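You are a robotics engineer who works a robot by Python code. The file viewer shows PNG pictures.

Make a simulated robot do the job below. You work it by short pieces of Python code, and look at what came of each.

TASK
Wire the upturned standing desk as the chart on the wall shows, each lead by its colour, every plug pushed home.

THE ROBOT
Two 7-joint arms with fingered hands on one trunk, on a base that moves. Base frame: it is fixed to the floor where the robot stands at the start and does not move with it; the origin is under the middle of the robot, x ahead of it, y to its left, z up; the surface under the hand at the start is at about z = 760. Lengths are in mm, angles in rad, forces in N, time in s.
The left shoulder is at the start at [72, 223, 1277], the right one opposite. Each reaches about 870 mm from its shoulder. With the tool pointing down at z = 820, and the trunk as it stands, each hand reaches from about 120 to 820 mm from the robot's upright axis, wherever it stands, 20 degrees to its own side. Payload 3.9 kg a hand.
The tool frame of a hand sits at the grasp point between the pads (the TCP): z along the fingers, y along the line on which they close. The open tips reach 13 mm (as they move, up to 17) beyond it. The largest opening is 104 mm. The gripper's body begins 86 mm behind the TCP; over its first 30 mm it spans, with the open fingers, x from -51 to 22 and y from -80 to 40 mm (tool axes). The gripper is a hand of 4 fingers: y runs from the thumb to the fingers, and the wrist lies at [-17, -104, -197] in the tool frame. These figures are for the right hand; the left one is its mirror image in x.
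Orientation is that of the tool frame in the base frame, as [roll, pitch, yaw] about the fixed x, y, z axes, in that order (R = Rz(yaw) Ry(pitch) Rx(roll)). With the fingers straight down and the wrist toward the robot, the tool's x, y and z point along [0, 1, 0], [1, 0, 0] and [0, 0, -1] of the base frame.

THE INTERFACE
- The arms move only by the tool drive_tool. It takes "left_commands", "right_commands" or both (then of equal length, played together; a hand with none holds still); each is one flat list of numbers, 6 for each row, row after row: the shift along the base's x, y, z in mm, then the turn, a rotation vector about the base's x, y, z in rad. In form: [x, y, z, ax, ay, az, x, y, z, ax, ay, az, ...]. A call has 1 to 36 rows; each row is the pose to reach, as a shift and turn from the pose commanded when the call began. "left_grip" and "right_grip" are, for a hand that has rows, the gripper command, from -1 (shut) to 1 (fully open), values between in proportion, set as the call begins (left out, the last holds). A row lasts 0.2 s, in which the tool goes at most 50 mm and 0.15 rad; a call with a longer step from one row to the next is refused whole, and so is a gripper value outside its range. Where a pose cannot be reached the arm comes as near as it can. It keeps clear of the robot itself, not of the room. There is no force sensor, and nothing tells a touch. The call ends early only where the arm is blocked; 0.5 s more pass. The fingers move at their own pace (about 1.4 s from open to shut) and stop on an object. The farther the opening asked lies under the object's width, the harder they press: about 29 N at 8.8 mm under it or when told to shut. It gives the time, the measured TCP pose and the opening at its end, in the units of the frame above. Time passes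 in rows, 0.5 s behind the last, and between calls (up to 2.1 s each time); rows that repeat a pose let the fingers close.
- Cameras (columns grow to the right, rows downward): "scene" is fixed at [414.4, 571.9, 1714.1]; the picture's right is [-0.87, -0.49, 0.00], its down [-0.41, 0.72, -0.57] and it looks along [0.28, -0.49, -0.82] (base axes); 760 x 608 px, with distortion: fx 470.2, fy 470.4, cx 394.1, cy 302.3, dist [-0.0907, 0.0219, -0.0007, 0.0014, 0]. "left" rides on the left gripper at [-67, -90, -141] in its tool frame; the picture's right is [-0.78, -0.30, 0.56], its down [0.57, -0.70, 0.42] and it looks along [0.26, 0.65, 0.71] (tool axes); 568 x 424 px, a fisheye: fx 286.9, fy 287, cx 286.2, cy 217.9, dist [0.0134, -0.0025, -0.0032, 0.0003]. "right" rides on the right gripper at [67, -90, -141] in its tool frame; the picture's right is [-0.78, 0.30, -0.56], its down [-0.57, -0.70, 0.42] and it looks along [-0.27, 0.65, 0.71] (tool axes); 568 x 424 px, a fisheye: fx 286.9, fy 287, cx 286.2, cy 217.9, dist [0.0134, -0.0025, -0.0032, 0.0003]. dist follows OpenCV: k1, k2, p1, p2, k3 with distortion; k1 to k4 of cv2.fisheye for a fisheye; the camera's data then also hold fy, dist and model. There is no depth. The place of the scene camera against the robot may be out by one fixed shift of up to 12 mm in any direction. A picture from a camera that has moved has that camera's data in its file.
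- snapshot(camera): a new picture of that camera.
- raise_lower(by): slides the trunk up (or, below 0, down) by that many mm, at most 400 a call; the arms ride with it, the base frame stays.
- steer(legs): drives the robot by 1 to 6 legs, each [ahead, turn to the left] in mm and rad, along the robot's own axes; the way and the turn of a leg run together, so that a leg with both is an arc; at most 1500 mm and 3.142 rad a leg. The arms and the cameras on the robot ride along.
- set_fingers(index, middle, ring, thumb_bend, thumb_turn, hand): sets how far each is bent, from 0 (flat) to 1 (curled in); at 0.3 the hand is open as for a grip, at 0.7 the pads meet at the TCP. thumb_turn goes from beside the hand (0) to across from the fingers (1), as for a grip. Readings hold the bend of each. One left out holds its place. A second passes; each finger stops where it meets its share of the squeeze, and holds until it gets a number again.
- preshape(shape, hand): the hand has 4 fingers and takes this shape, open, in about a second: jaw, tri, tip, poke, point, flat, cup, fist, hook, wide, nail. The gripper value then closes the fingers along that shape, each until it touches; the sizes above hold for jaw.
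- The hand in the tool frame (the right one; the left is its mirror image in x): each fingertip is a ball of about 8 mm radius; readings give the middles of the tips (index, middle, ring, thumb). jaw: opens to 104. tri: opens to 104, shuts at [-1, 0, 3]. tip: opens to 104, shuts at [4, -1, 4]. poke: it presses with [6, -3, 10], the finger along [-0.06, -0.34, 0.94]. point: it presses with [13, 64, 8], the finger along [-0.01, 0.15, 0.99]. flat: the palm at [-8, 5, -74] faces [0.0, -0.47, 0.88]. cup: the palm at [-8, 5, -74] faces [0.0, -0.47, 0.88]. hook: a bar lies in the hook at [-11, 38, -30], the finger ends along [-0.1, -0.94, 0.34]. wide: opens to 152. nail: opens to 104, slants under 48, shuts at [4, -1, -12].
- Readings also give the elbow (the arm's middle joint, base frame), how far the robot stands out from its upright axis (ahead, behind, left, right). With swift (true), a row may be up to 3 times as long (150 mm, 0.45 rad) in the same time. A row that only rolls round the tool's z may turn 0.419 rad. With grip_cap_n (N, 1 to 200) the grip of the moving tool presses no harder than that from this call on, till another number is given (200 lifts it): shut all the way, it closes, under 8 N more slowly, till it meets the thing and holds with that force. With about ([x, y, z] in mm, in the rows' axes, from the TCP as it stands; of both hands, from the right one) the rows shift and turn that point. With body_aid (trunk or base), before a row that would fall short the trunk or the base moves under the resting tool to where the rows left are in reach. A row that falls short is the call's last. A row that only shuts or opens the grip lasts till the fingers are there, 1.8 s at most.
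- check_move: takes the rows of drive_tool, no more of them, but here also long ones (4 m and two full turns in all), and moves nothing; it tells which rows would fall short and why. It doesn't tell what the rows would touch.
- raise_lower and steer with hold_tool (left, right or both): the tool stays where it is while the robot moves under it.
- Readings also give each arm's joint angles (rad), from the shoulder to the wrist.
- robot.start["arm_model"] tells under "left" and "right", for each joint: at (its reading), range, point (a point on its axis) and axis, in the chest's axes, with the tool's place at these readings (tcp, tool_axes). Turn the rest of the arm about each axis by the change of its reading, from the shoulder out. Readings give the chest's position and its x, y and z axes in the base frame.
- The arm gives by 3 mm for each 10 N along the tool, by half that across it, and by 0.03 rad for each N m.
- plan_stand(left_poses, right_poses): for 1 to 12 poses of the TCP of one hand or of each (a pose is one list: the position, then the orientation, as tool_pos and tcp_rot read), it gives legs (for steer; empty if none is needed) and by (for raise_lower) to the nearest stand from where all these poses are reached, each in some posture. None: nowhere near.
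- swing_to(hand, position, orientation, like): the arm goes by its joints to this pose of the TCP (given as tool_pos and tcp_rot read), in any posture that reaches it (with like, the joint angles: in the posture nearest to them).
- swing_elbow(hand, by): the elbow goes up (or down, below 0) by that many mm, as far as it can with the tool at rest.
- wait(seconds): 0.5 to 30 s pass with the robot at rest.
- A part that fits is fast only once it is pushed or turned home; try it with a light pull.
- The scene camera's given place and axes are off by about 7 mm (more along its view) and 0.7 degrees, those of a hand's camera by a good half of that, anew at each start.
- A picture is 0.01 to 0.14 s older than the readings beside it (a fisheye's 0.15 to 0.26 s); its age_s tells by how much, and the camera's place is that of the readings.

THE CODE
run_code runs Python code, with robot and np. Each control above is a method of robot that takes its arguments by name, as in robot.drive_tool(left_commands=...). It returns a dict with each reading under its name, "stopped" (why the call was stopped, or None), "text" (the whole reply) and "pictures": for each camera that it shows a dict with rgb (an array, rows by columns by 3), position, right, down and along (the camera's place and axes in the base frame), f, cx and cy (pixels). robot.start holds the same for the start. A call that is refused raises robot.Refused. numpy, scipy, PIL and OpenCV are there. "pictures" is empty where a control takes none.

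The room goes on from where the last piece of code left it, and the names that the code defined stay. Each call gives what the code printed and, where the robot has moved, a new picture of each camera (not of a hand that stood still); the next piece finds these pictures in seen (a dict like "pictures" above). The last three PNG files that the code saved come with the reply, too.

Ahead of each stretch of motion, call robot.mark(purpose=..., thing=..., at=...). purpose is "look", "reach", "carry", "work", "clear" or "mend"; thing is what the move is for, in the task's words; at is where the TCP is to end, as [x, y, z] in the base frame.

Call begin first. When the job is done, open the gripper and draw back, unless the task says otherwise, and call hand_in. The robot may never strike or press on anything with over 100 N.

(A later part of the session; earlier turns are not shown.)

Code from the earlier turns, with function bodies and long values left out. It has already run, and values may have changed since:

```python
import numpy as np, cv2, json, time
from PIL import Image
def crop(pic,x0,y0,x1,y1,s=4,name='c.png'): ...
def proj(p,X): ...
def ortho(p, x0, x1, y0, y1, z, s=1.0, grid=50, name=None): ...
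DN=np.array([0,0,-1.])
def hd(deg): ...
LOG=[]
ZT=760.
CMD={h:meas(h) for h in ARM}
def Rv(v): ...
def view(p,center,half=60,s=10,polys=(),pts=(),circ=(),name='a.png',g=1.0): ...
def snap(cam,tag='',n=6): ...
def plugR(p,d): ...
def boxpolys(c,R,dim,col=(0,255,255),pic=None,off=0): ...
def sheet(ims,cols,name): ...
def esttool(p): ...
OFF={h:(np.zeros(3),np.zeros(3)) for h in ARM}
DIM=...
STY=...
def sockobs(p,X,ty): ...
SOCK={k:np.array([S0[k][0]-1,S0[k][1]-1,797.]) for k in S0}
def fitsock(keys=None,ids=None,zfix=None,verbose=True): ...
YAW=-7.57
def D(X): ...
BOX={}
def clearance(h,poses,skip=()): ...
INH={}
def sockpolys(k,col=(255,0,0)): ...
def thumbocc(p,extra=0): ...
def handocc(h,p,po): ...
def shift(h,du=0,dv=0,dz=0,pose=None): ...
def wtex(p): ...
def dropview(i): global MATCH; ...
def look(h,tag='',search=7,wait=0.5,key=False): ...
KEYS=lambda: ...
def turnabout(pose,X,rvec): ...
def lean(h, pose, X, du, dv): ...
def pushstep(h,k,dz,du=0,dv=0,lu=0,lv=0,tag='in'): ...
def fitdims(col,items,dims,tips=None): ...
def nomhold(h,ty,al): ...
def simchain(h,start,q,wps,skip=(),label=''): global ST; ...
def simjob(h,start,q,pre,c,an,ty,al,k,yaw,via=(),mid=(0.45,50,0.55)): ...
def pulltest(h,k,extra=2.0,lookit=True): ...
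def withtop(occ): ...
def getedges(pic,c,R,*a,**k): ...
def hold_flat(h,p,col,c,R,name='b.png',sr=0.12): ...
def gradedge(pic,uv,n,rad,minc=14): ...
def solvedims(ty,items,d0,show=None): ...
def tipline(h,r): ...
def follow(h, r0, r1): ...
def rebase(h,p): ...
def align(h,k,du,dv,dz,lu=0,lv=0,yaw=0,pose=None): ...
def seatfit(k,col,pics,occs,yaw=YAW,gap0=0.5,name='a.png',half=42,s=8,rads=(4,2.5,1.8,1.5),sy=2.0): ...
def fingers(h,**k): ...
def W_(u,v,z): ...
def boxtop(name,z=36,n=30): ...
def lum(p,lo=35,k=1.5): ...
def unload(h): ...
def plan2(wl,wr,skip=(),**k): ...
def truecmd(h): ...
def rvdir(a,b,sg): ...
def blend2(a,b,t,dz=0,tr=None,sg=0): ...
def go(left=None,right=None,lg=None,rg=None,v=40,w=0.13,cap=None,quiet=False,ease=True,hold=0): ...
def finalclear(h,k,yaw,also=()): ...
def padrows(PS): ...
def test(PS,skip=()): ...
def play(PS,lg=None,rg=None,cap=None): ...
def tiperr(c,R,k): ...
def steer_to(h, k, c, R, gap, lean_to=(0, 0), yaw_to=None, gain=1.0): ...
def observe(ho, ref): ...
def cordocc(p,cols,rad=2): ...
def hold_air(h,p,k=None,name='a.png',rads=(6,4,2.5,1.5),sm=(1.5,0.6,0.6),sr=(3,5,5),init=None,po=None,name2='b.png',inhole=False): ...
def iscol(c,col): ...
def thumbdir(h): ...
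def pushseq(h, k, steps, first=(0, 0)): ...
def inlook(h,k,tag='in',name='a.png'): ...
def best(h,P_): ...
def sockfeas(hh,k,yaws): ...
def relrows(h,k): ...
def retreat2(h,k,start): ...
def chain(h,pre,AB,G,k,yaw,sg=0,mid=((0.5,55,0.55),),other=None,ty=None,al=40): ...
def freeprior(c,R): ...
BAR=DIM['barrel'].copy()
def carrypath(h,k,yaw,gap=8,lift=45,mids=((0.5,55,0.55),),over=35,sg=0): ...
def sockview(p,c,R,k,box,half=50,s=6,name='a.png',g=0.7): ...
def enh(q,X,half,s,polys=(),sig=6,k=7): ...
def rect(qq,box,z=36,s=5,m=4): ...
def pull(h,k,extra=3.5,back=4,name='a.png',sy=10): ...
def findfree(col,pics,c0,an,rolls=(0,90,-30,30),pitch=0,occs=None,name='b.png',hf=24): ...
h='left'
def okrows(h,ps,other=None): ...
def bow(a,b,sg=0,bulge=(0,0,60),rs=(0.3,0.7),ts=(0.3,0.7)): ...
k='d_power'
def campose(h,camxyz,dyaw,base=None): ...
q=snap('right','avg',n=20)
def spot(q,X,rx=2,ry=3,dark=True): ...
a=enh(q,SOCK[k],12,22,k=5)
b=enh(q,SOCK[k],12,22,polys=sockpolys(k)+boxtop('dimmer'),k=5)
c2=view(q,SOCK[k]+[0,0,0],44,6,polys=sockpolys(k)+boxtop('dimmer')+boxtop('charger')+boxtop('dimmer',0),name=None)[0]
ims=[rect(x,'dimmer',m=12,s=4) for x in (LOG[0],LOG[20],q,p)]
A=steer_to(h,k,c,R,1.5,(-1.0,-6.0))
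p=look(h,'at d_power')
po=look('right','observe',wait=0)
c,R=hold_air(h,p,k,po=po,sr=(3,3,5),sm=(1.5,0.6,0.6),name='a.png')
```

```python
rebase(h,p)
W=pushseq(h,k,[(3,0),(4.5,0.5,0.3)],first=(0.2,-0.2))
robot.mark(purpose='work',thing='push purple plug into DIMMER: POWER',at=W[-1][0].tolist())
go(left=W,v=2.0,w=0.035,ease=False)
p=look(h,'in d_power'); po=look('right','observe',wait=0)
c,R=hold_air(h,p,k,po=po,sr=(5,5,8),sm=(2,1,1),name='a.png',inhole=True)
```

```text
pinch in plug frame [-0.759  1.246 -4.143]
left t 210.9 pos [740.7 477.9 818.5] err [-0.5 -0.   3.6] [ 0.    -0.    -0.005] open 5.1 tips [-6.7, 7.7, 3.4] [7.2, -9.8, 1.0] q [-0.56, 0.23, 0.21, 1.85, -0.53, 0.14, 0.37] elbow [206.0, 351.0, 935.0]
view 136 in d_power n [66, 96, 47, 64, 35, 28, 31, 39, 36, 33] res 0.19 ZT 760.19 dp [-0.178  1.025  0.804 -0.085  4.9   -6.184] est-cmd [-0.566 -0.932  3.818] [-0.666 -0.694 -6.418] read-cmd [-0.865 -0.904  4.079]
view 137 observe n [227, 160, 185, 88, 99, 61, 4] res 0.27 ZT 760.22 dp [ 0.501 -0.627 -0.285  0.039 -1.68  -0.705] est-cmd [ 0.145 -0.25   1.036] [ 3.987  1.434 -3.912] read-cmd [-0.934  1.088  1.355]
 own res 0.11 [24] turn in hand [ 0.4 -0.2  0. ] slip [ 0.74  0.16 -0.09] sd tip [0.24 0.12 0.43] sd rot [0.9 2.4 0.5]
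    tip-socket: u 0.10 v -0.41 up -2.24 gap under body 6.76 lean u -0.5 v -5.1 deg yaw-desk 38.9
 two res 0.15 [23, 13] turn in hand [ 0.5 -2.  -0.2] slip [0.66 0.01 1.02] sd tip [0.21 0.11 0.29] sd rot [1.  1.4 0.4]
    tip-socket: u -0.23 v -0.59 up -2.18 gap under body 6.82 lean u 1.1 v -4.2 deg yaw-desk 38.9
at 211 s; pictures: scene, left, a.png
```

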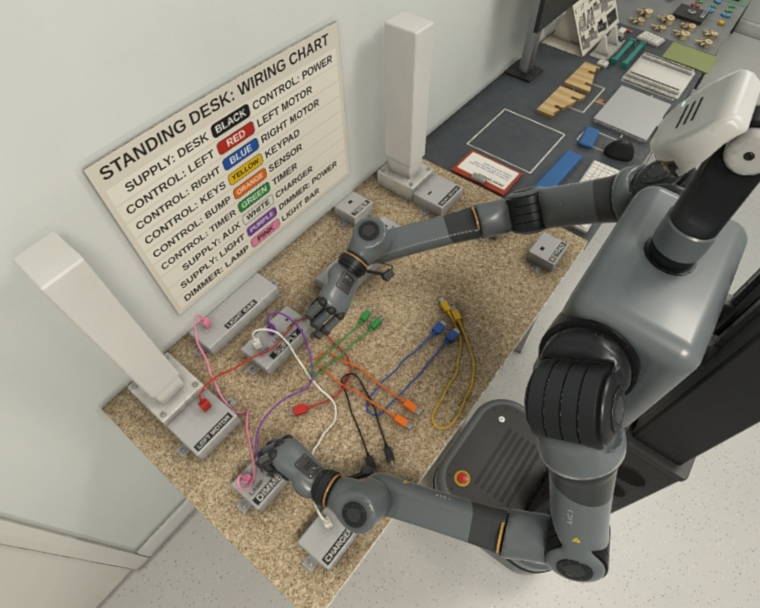

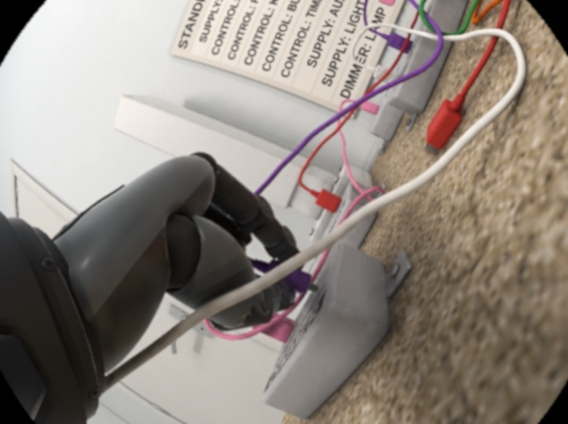

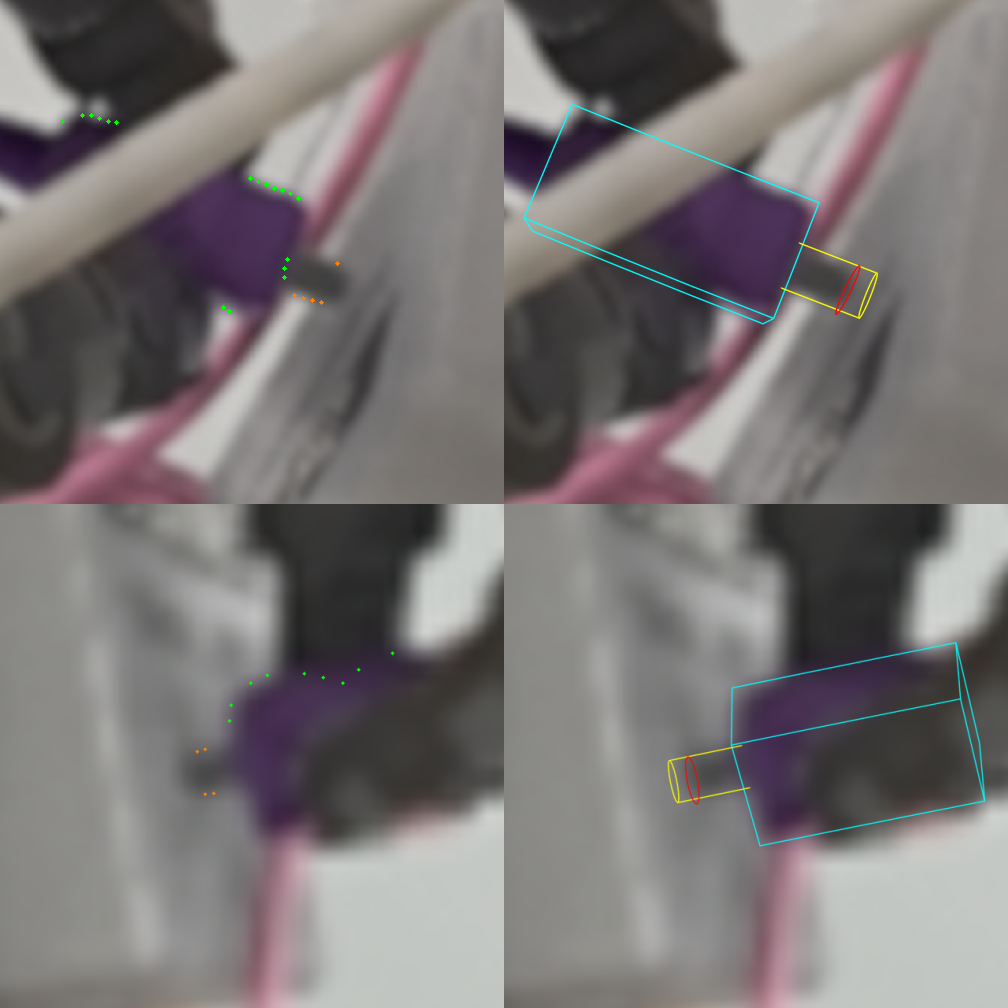

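```python
rebase(h,p); d,w=thumbdir(h); left_=np.cross([0,0,1.],d); X=c-OFF[h][0]
def pitchup(P_,an,X): return turnabout(P_,X,np.radians(an)*left_)
W=[]
for dz,an,fw in ((5,3,0.2),(12.5,7,1.0)):
    P_=pitchup(CMD[h],an,X); W.append((P_[0]+d*fw+[0,0,-dz],P_[1]))
clearance(h,[shift(h,0,0,7,W[-1])])
go(left=W,v=2.2,w=0.035,ease=False)
p=look(h,'in d_power'); po=look('right','observe',wait=0)
t,Rt=esttool(p); cs=SOCK[k]+[0,0,14.5]; Rs=plugR(DN,hd(YAW+39))
oc=cordocc(p,['pink'],1); ot=thumbocc(p)
c,R=seatfit(k,'purple',[p,po],[lambda X:ot(X) or oc(X),handocc(h,p,po)],yaw=YAW+39,sy=6,name='a.png',half=36,s=7)
T=t+np.array(p['r'][h+'_fingertips'])@Rt.T; print('tips in plug frame',((T[[0,3]]-c)@R).round(1).tolist())
```

```text
pinch in plug frame [-0.095  1.252 -3.122]
 clear: [('thumbIP', (-0.4, 'dimmer', 0)), ('flange', (15.6, 'plug charger', 0)), ('wrist5', (24.3, 'charger', 0)), ('idxDIP', (25.0, 'dimmer', 0)), ('wrist', (28.1, 'plug charger', 0))]
 ik: maxerr 0.0 0.000 minmargin 0.56 qend [-0.591  0.397  0.147  1.872 -0.479  0.001  0.509] elbow [204. 394. 951.]
left t 212.9 pos [741.7 474.8 810.4] err [-0.6 -3.8  7.4] [ 0.001 -0.011 -0.002] open 4.1 tips [-6.7, 7.7, 3.4] [8.6, -6.8, 0.1] q [-0.58, 0.37, 0.15, 1.87, -0.47, 0.01, 0.48] elbow [203.0, 388.0, 949.0]
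view 138 in d_power n [89, 107, 47, 52, 66, 42, 25, 29, 26, 6] res 0.21 ZT 760.23 dp [-0.166  0.349 -0.277 -0.267  0.555 -0.025] est-cmd [-1.029 -3.06   7.351] [ -4.825 -12.379  -3.229] read-cmd [-0.452 -3.776  7.446]
view 139 observe n [214, 157, 185, 85, 96, 94] res 0.27 ZT 760.25 dp [-0.308 -0.095 -0.645  1.611 -2.053 -0.289] est-cmd [-0.708 -0.521  2.009] [ 4.75   0.533 -4.13 ] read-cmd [-0.134 -0.012  2.655]
d_power gap under body 1.36 sd 0.34 lean u -1.8 v 0.2 res 0.18 [9, 7]
tips in plug frame [[1.6, -9.8, -1.9], [1.2, 11.6, -3.4]]
at 213 s; pictures: scene, left, a.png
```

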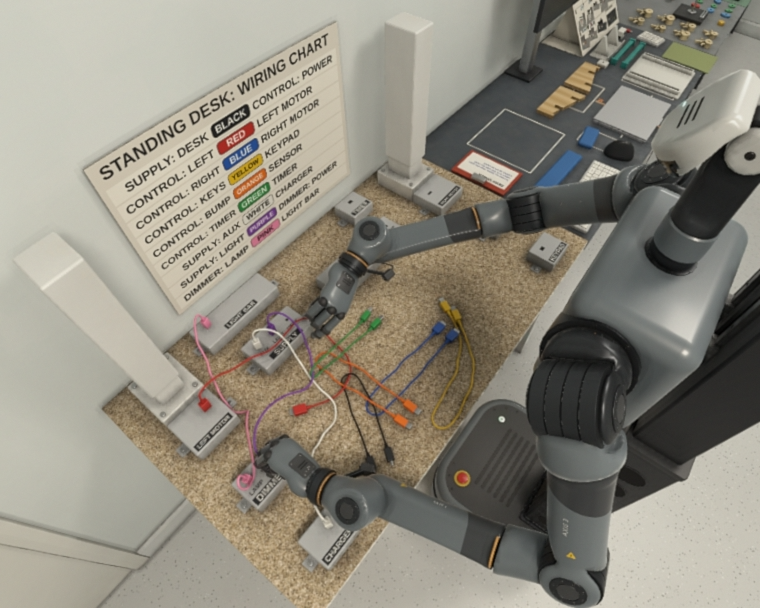

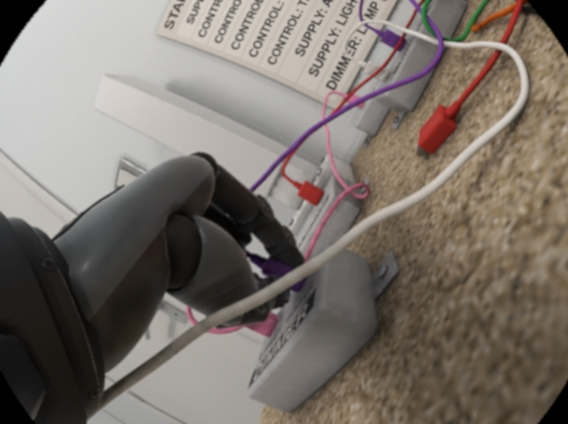

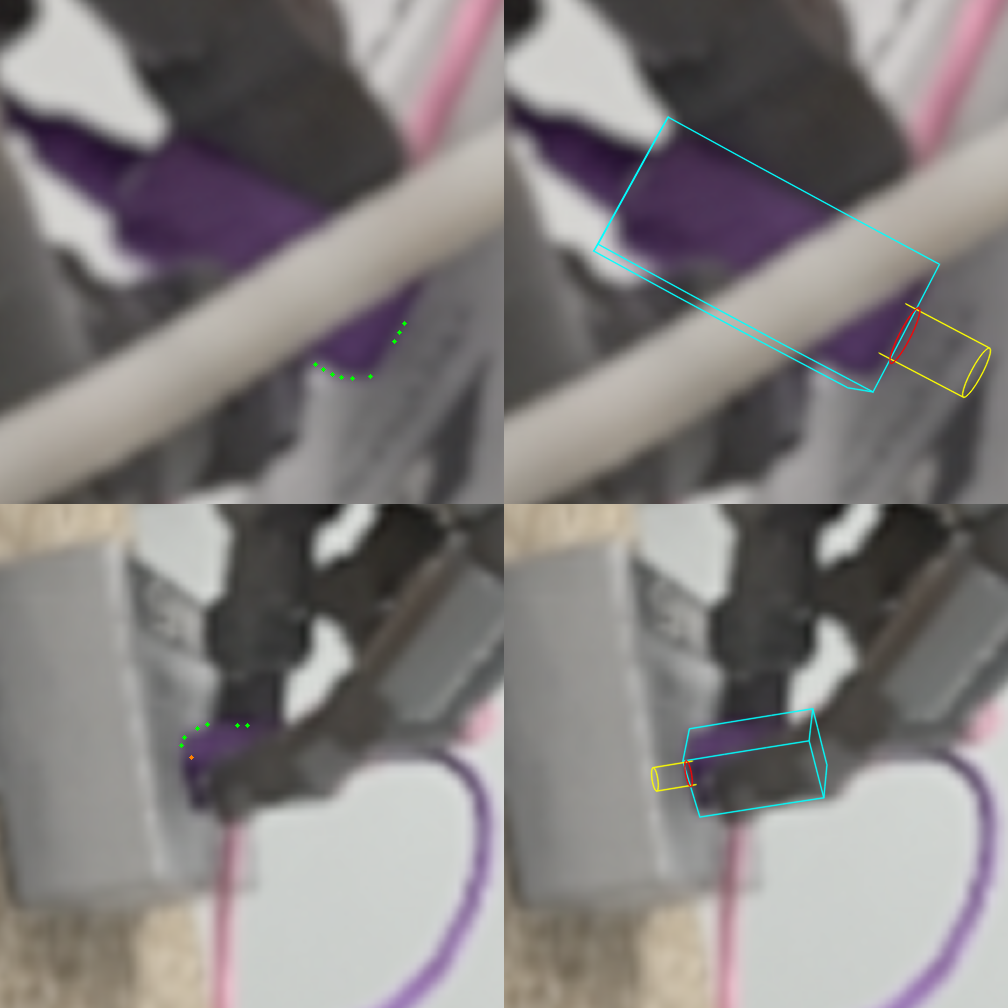

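```python
p0=p; t,Rt=esttool(p); INH[h]=(Rt.T@(c-t),Rt.T@R)
B=(CMD[h][0]+d*0.5+[0,0,-2.2],CMD[h][1]); go(left=[B],v=2.0,ease=False)
p=look(h,'in d_power')
def seatcmp(k,pics,yaw,half=36,s=7,name='a.png',gap=0.3,g=0.7):
    ty=STY[k]; X=SOCK[k]+[0,0,DIM[ty][0]/2+gap]
    sheet([view(q,X,half,s,polys=boxpolys(X,plugR(DN,hd(yaw)),DIM[ty],pic=q),name=None,g=g)[0] for q in pics],len(pics),name)
seatcmp(k,[p0,p],YAW+39); print(esttool(p)[0]-esttool(p0)[0])
```

```text
left t 213.9 pos [741.7 476.  809.7] err [-1.  -2.8  8.9] [-0.005 -0.017 -0.001] open 4.0 tips [-6.7, 7.7, 3.4] [9.3, -6.3, 0.1] q [-0.58, 0.37, 0.15, 1.86, -0.47, 0.02, 0.48] elbow [201.0, 388.0, 951.0]
view 140 in d_power n [90, 102, 53, 49, 65, 44, 25, 29, 26, 6] res 0.20 ZT 760.25 dp [ 0.242  0.166 -0.016 -0.011  2.066 -0.955] est-cmd [-1.511 -3.463  8.767] [ -4.549 -14.681  -3.192] read-cmd [-0.877 -2.839  8.746]
[-0.043 -0.112 -0.789]
at 214 s; pictures: scene, a.png
```

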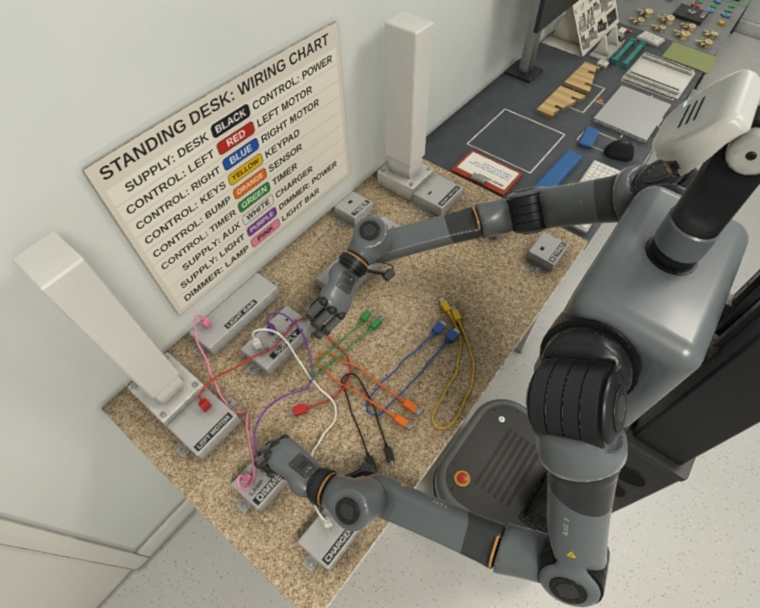

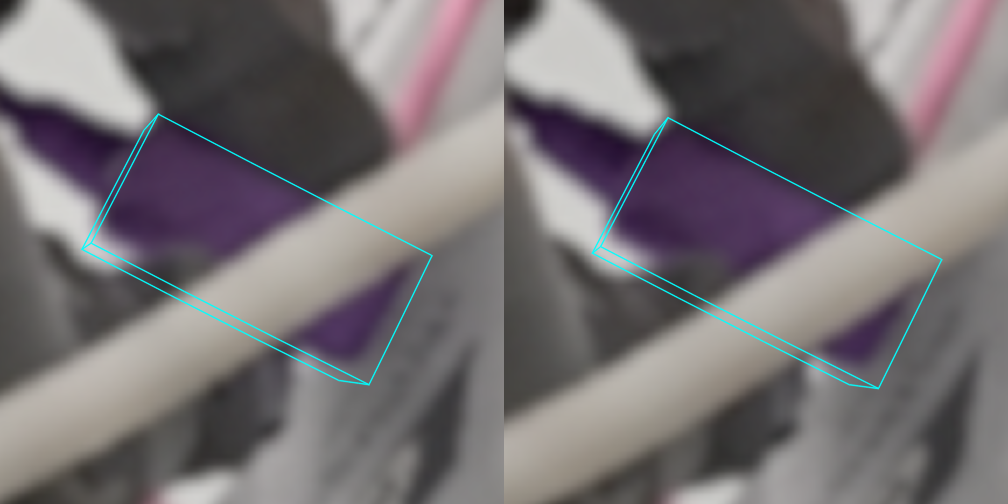

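```python
p,c,R=pull(h,k,extra=4.5,back=3)
DIM['barrel']=BAR.copy()
q=snap('right','green',n=10); crop(q,120,140,300,320,6,'b.png')
crop(p,370,0,568,130,6,'c.png')
```

```text
left t 215.7 pos [742.1 475.8 811.1] err [ 0.1 -0.  -2.9] [-0.009 -0.001  0.001] open 3.4 tips [-7.2, 7.1, 3.2] [9.8, -8.1, 1.5] q [-0.6, 0.42, 0.13, 1.9, -0.48, -0.06, 0.49] elbow [202.0, 400.0, 953.0]
view 141 pull d_power n [99, 105, 52, 51, 66, 48, 24, 27, 25, 7] res 0.21 ZT 760.25 dp [ 0.425 -0.371  0.519 -0.782  0.682  0.471] est-cmd [ 0.296 -0.859 -1.594] [-9.541 -1.795  1.227] read-cmd [ 0.423 -0.015 -2.608]
d_power gap under body 1.30 sd 4.92 lean u -0.6 v 0.9 res 0.11 [6]
at 216 s; pictures: scene, left, a.png, b.png, c.png
```

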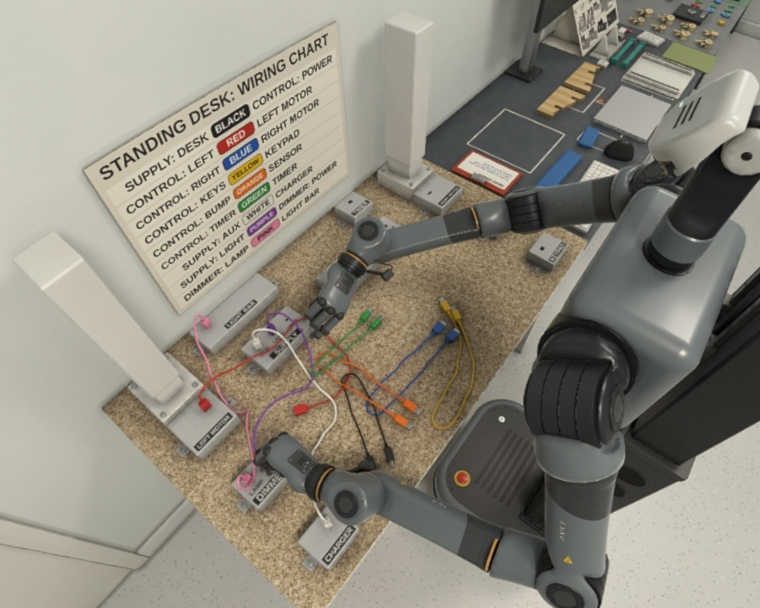

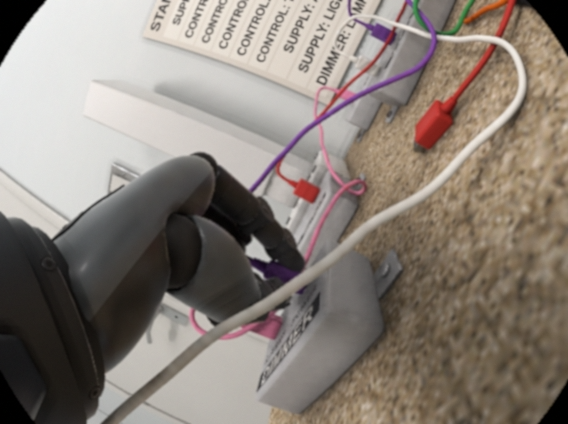

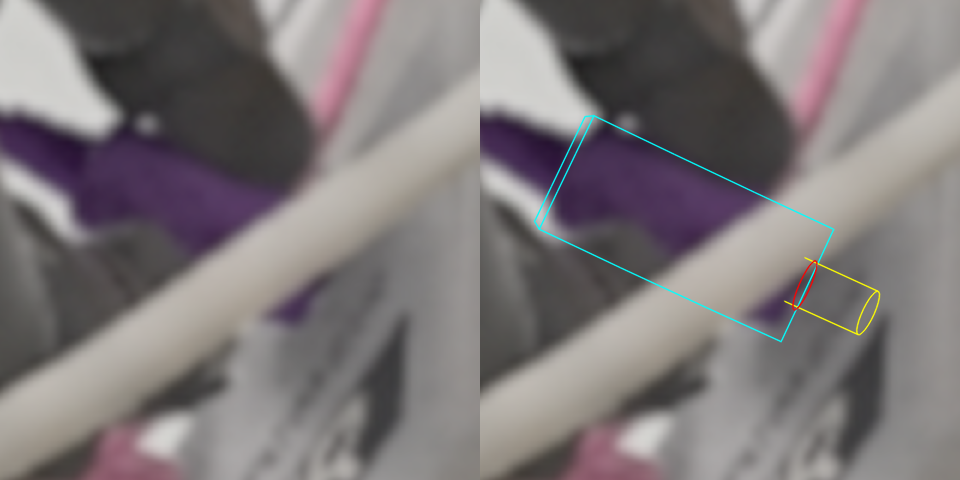

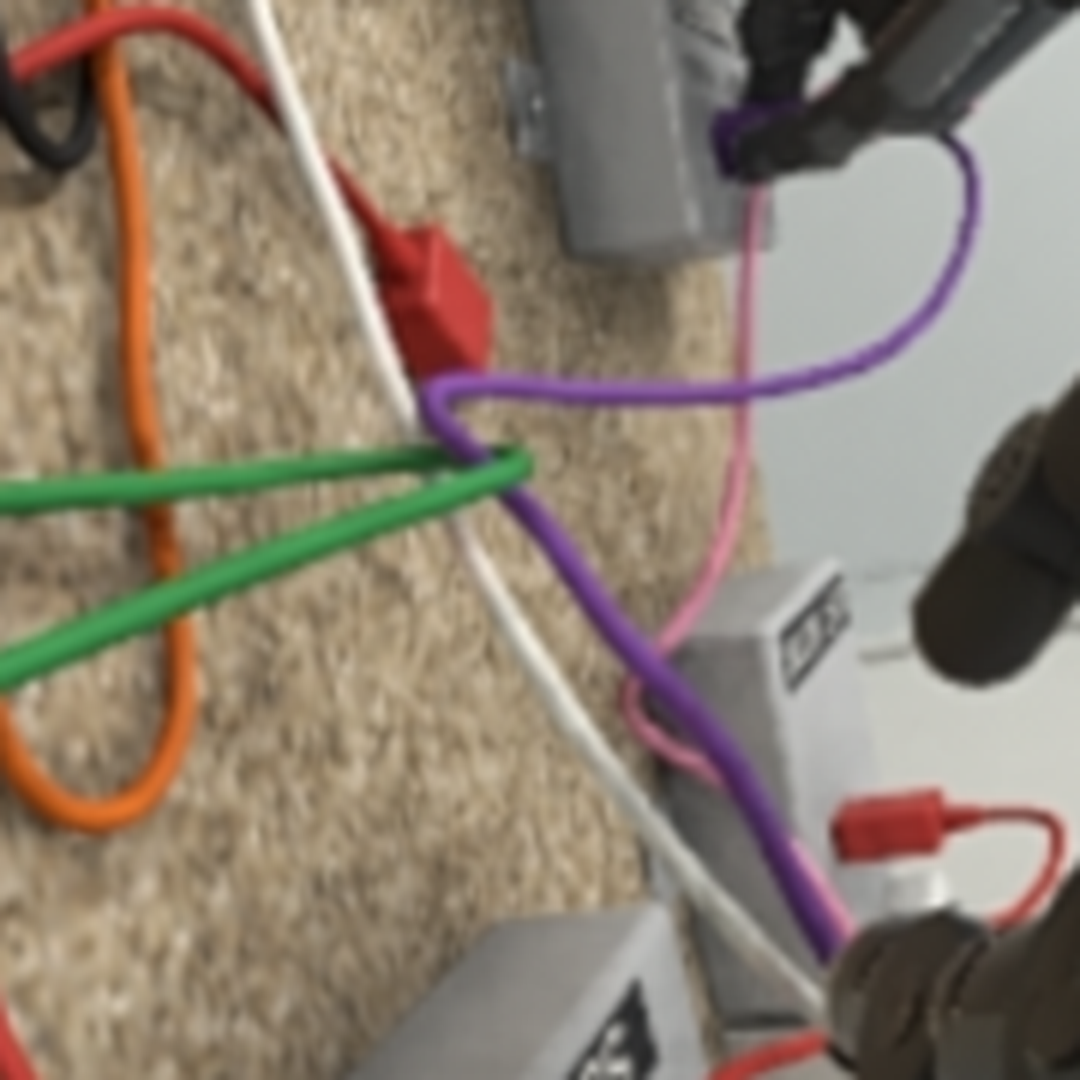

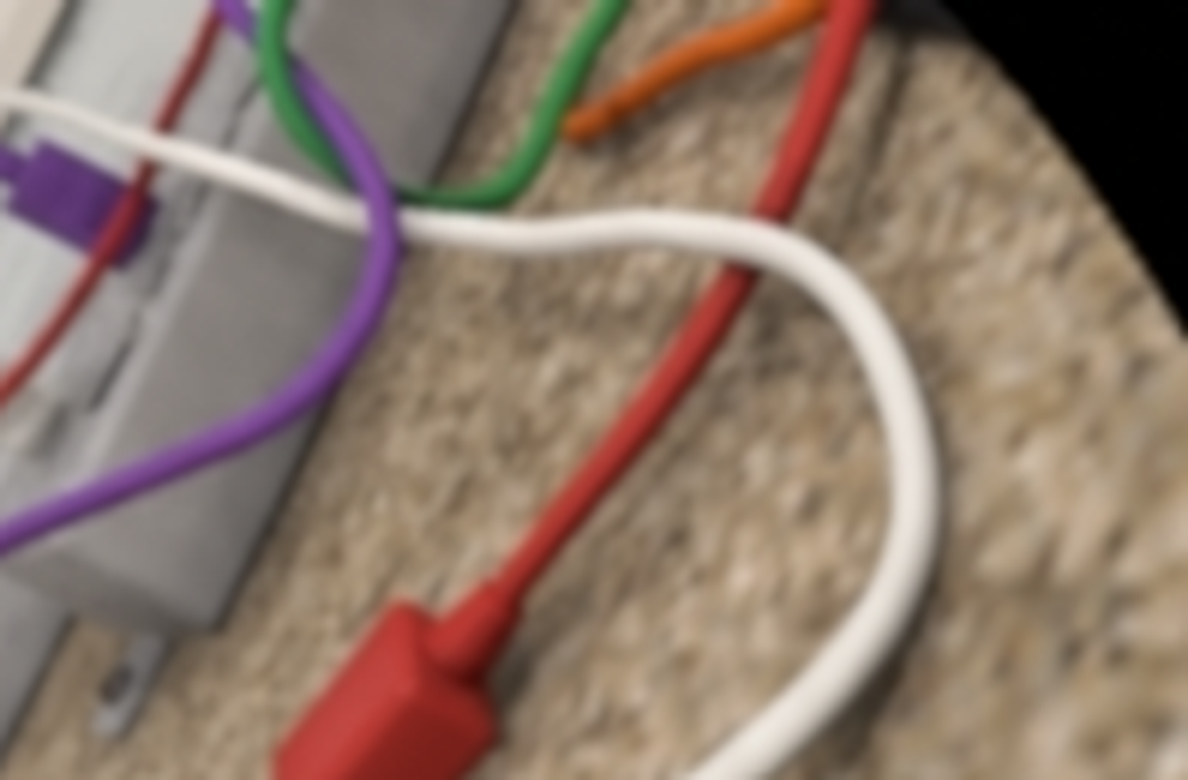

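```python
crop(q,20,0,200,200,6,'a.png')
o=ortho(q,560,860,60,360,ZT+3,s=4,grid=50,name='b.png')
crop(LOG[76],400,120,568,350,5,'c.png')
```

```text
at 216 s; pictures: a.png, b.png, c.png
```

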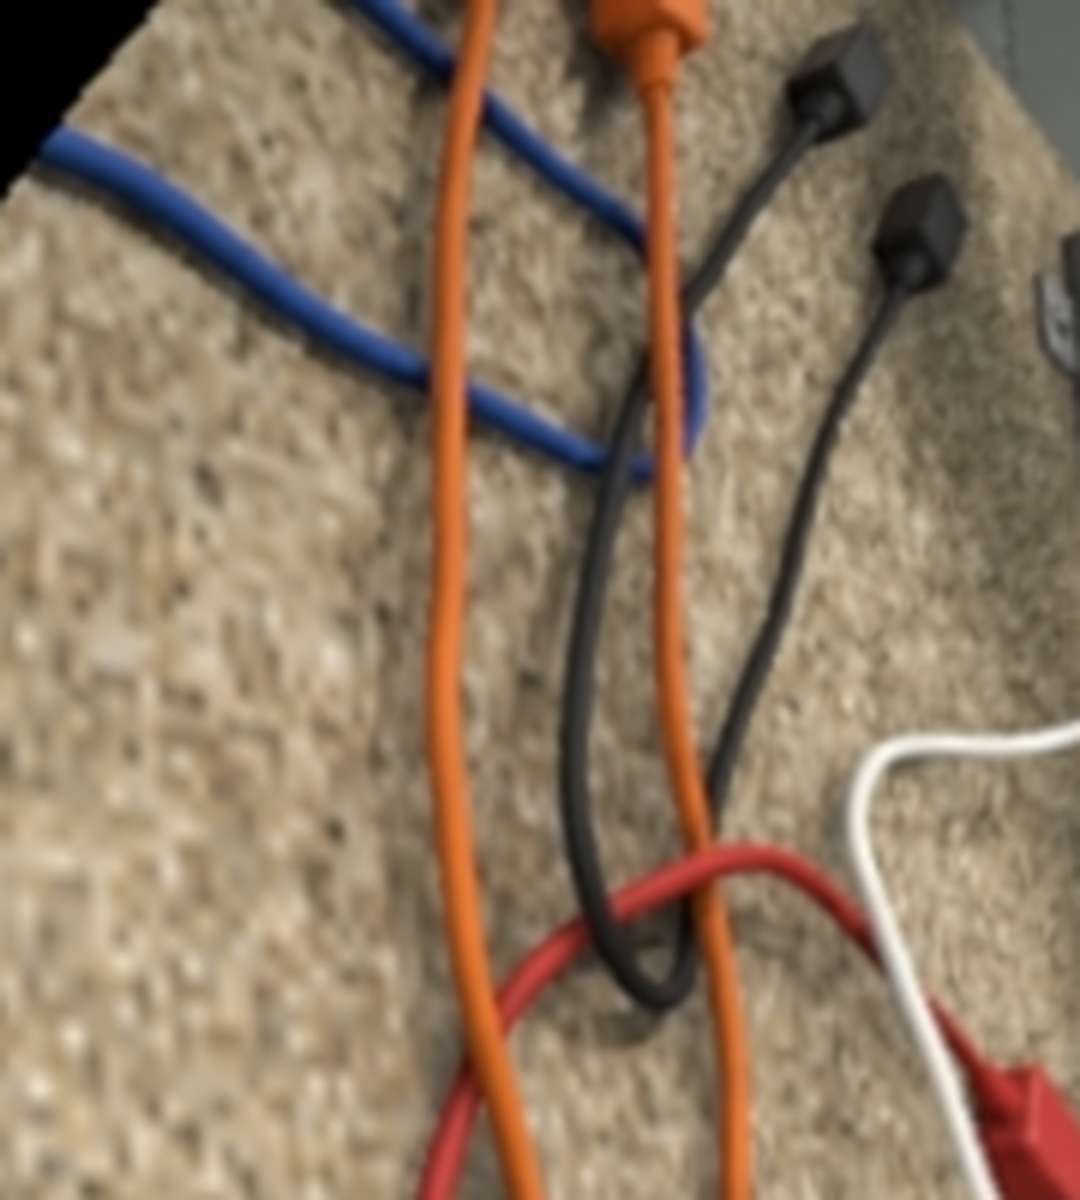

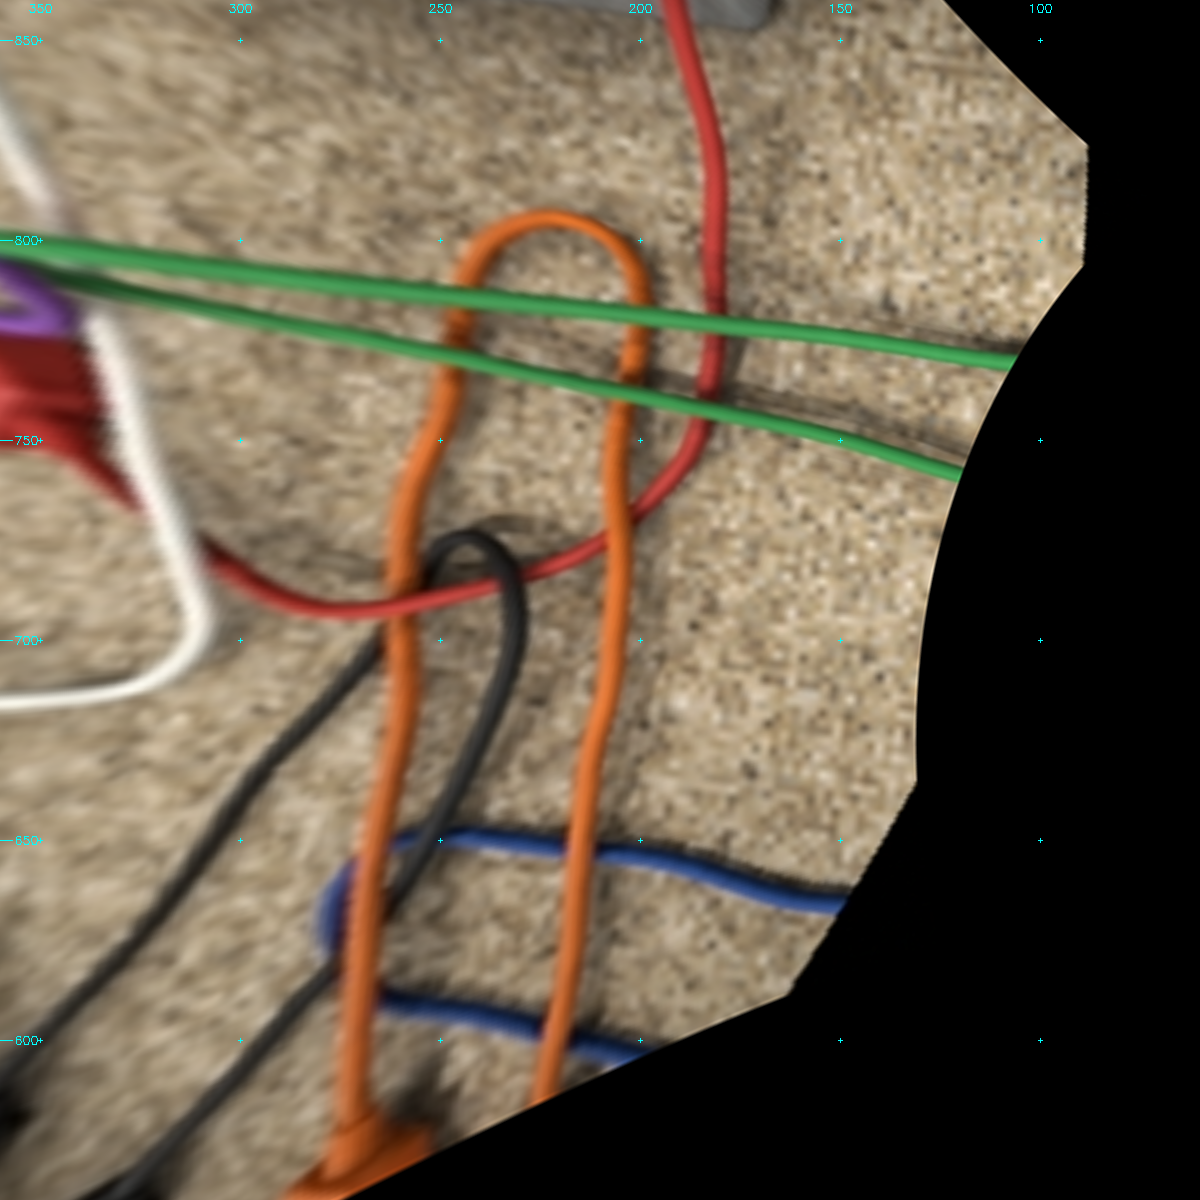

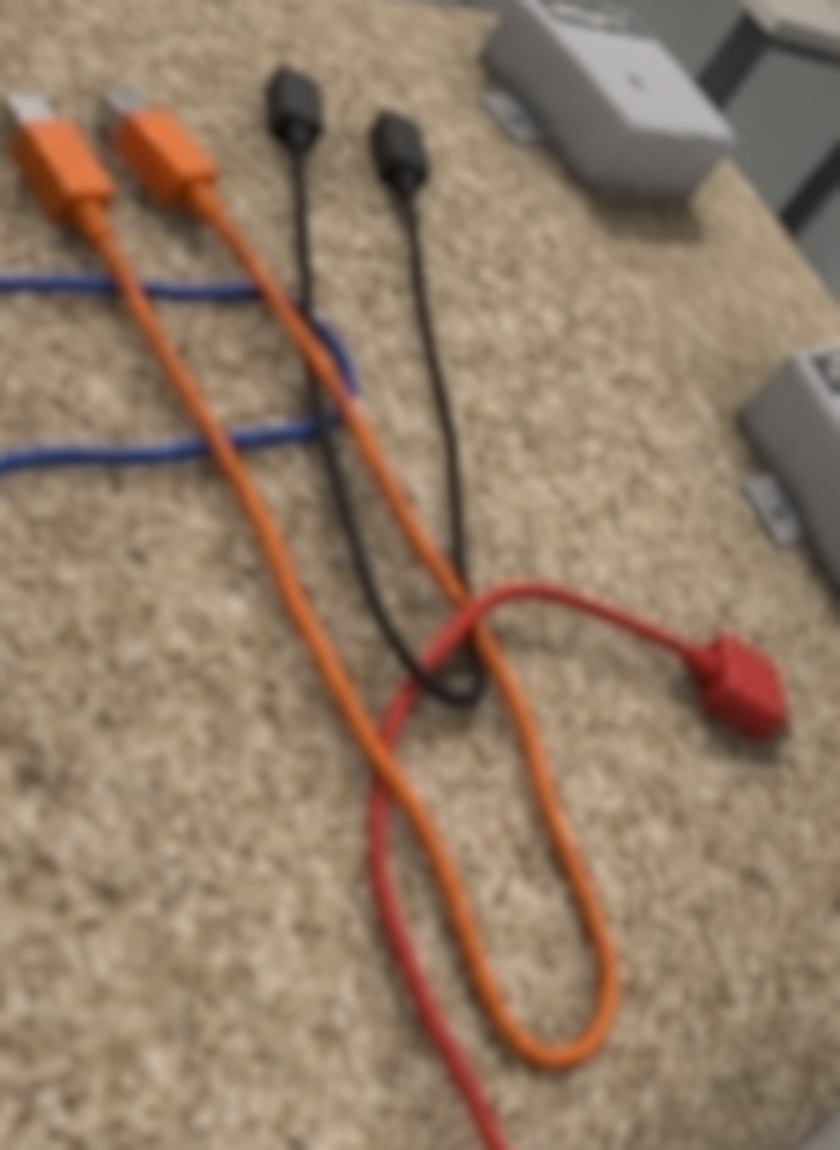

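```python
for i in range(126,len(LOG)):
    if i!=131:
        try: dropview(i)
        except Exception: pass
fitsock(['timer','rmotor','sensor','keypad','c_power','c_left','c_right','c_timer','c_keys','c_bump'],ids=KEYS(),zfix=36)
for kk in ('timer','rmotor','sensor','keypad'): print(kk,D(SOCK[kk]).round(1))
ortho(LOG[0],400,1060,-450,640,ZT+3,s=1.5,name='a.png')
def nomskew(h,ty,al,extra):
    c,R=nomhold(h,ty,al); return c,R@Rv([0,0,np.radians(extra)*(1 if h=='left' else -1)])
svI=dict(INH)
for hh,kk,also in (('right','rmotor',['sensor']),('right','sensor',['keypad']),('right','keypad',[]),('right','timer',['c_timer','c_keys','c_bump']),('left','c_right',['c_timer','c_left']),('left','c_keys',['c_timer']),('left','c_bump',['c_keys']),('right','c_right',['c_timer']),('right','c_left',['c_right'])):
    for ex in (0,18):
        INH[hh]=nomskew(hh,STY[kk],42,ex); finalclear(hh,kk,YAW,also)
INH.update(svI)
```

```text
timer [ 992.203 -207.418  796.253] h 36.00 [(125, 0.0)] [ 9.5 13. ]
rmotor [ 817.391 -350.826  796.254] h 36.00 [(77, 0.06), (113, 0.05), (125, 0.04)] [ 5.2 15.2]
sensor [ 635.827 -352.344  796.254] h 36.00 [(77, 0.05), (125, 0.06)] [ 9.  12.5]
keypad [ 468.819 -315.286  796.255] h 36.00 [(2, 0.09), (77, 0.08)] [ 9.  12.8]
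c_power [887.823  32.844 796.258] h 36.01 [(0, 0.07), (2, 0.07), (7, 0.09), (8, 0.13), (10, 0.08), (11, 0.11), (35, 0.07), (100, 0.34), (125, 0.09)] [6.  6.2]
c_left [882.306  -8.666 796.253] h 36.00 [(0, 0.01), (2, 0.08), (7, 0.14), (8, 0.06), (10, 0.08), (11, 0.06), (35, 0.11), (125, 0.12)] [ 5.2 15. ]
c_right [876.849 -50.11  796.254] h 36.00 [(0, 0.12), (2, 0.09), (7, 0.06), (8, 0.07), (10, 0.09), (11, 0.06), (125, 0.24)] [ 5.5 15. ]
c_timer [871.315 -91.738 796.268] h 36.01 [(0, 0.05), (2, 0.02), (7, 0.05), (8, 0.02), (10, 0.05), (11, 0.14), (112, 0.17), (113, 0.24), (125, 0.1)] [ 8.5 12.8]
c_keys [ 865.86  -133.257  796.273] h 36.02 [(0, 0.06), (2, 0.09), (7, 0.08), (8, 0.06), (10, 0.13), (11, 0.02), (77, 0.27), (112, 0.16), (113, 0.16), (125, 0.23)] [ 8.8 13. ]
c_bump [ 860.41  -174.945  796.27 ] h 36.02 [(7, 0.13), (8, 0.14), (10, 0.12), (11, 0.08), (77, 0.14), (112, 0.15), (113, 0.2), (125, 0.17)] [ 8.8 13.2]
timer [1010.9  -74.9]
rmotor [ 856.5 -240.1]
sensor [ 676.7 -265.5]
keypad [ 506.3 -250.8]
right rmotor -7.57 [('thumbIP|rmotor', 17.8), ('idxDIP|rmotor', 19.1), ('cam|sensor', 32.9), ('idxPIP|rmotor', 35.3)] cam [ 690. -314.] 48 | ik [(1.17, [0.11, 0.77, -0.15, 1.27, -1.14, 0.78, 0.79])]
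right rmotor -7.57 [('thumbIP|rmotor', 6.5), ('cam|sensor', 11.5), ('thumbbase|rmotor', 19.2), ('idxDIP|rmotor', 27.5)] cam [ 690. -321.] 23 | ik [(1.19, [0.21, 1.02, -0.64, 1.22, -0.15, 0.75, 0.36])]
right sensor -7.57 [('thumbIP|sensor', 18.1), ('idxDIP|sensor', 20.7), ('idxPIP|sensor', 36.2), ('thumbbase|sensor', 42.7)] cam [ 510. -338.] 47 | ik [(0.75, [-0.4, 0.35, 0.43, 1.73, -1.5, 1.18, 0.8])]
right sensor -7.57 [('thumbIP|sensor', 6.8), ('idxDIP|sensor', 29.1), ('thumbbase|sensor', 30.1), ('cam|keypad', 30.7)] cam [ 510. -345.] 23 | ik [(0.78, [-0.38, 0.42, 0.35, 1.55, -1.15, 1.21, 0.78])]
right keypad -7.57 [('thumbIP|keypad', 18.1), ('idxDIP|keypad', 20.7), ('idxPIP|keypad', 36.1), ('thumbbase|keypad', 40.9)] cam [ 339. -323.] 47 | ik [(0.37, [-0.78, -0.02, 0.63, 2.0, -1.49, 1.47, 0.57])]
right keypad -7.57 [('thumbIP|keypad', 6.8), ('thumbbase|keypad', 25.8), ('idxDIP|keypad', 29.1), ('thumbIP|desk', 42.8)] cam [ 339. -330.] 23 | ik [(0.43, [-0.72, 0.06, 0.6, 1.81, -1.26, 1.55, 0.67])]
right timer -7.57 [('thumbIP|timer', 16.6), ('idxDIP|timer', 19.8), ('wrist|Rcol', 31.2), ('idxPIP|timer', 35.2)] cam [ 843. -147.] 46 | ik [(1.04, [0.74, 0.64, -0.7, 1.13, 1.69, -0.42, -1.68])]
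right timer -7.57 [('thumbIP|timer', 5.5), ('wrist|Rcol', 16.1), ('flange|Rcol', 17.4), ('thumbbase|timer', 27.8)] cam [ 843. -153.] 22 | ik [(0.82, [0.98, 0.7, -1.59, 0.85, 0.83, 0.62, -0.02])]
left c_right -7.57 [('idxDIP|c_timer', 1.1), ('idxDIP|cord c_timer', 6.2), ('thumbIP|c_left', 9.6), ('thumb|c_left', 10.5)] cam [710. 140.] 48 | ik [(0.95, [0.59, 0.55, -1.07, 1.54, 0.0, -0.34, -0.03])]
left c_right -7.57 [('thumbIP|control', 6.5), ('idxDIP|c_timer', 7.0), ('thumbIP|c_left', 9.6), ('thumb|c_left', 10.3)] cam [710. 147.] 23 | ik [(0.82, [0.4, 0.42, -0.8, 1.33, -0.7, 0.11, 0.62])]
left c_keys -7.57 [('thumbIP|c_timer', 10.6), ('thumb|c_timer', 12.4), ('thumbIP|cord c_timer', 14.0), ('thumb|cord c_timer', 17.0)] cam [709.  54.] 47 | ik [(0.7, [0.63, 0.3, -1.06, 1.37, -0.12, -0.4, 0.03])]
left c_keys -7.57 [('thumbIP|control', 6.8), ('thumbIP|c_timer', 10.5), ('thumb|c_timer', 12.3), ('thumbIP|cord c_timer', 13.6)] cam [709.  61.] 23 | ik [(0.84, [0.92, 0.5, -1.38, 1.16, -1.62, -0.28, 2.17])]
left c_bump -7.57 [('thumbIP|c_keys', 10.1), ('thumb|c_keys', 12.1), ('thumbIP|cord c_keys', 14.0), ('thumb|cord c_keys', 17.1)] cam [709.  12.] 47 | ik [(0.58, [0.66, 0.17, -1.07, 1.25, -0.17, -0.4, 0.06])]
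left c_bump -7.57 [('thumbIP|control', 6.8), ('thumbIP|c_keys', 10.1), ('thumb|c_keys', 12.0), ('thumbIP|cord c_keys', 13.6)] cam [709.  19.] 23 | ik [(0.76, [0.88, 0.36, -1.28, 1.06, -1.62, -0.23, 2.07])]
right c_right -7.57 [('thumbIP|c_timer', 10.2), ('thumb|c_timer', 12.5), ('thumbIP|cord c_timer', 13.5), ('thumb|cord c_timer', 17.1)] cam [710.  -8.] 48 | ik [(1.03, [0.81, 0.82, -1.35, 1.48, -0.77, -0.16, 1.07])]
right c_right -7.57 [('thumbIP|control', 6.5), ('thumbIP|c_timer', 10.1), ('thumb|c_timer', 12.4), ('thumbIP|cord c_timer', 13.1)] cam [710. -15.] 23 | ik [(1.0, [0.39, 0.6, -0.87, 1.51, 0.01, 0.04, 0.03])]
right c_left -7.57 [('thumbIP|c_right', 9.7), ('thumb|c_right', 10.5), ('thumbIP|cord c_right', 13.6), ('thumb|cord c_right', 16.9)] cam [710.  33.] 48 | ik [(1.06, [0.92, 0.74, -1.47, 1.45, -0.7, -0.25, 1.1])]
right c_left -7.57 [('thumbIP|control', 6.5), ('thumbIP|c_right', 9.7), ('thumb|c_right', 10.3), ('thumbIP|cord c_right', 13.2)] cam [710.  27.] 23 | ik [(0.89, [0.4, 0.49, -0.87, 1.46, -0.12, 0.0, 0.1])]
at 216 s; pictures: a.png
```

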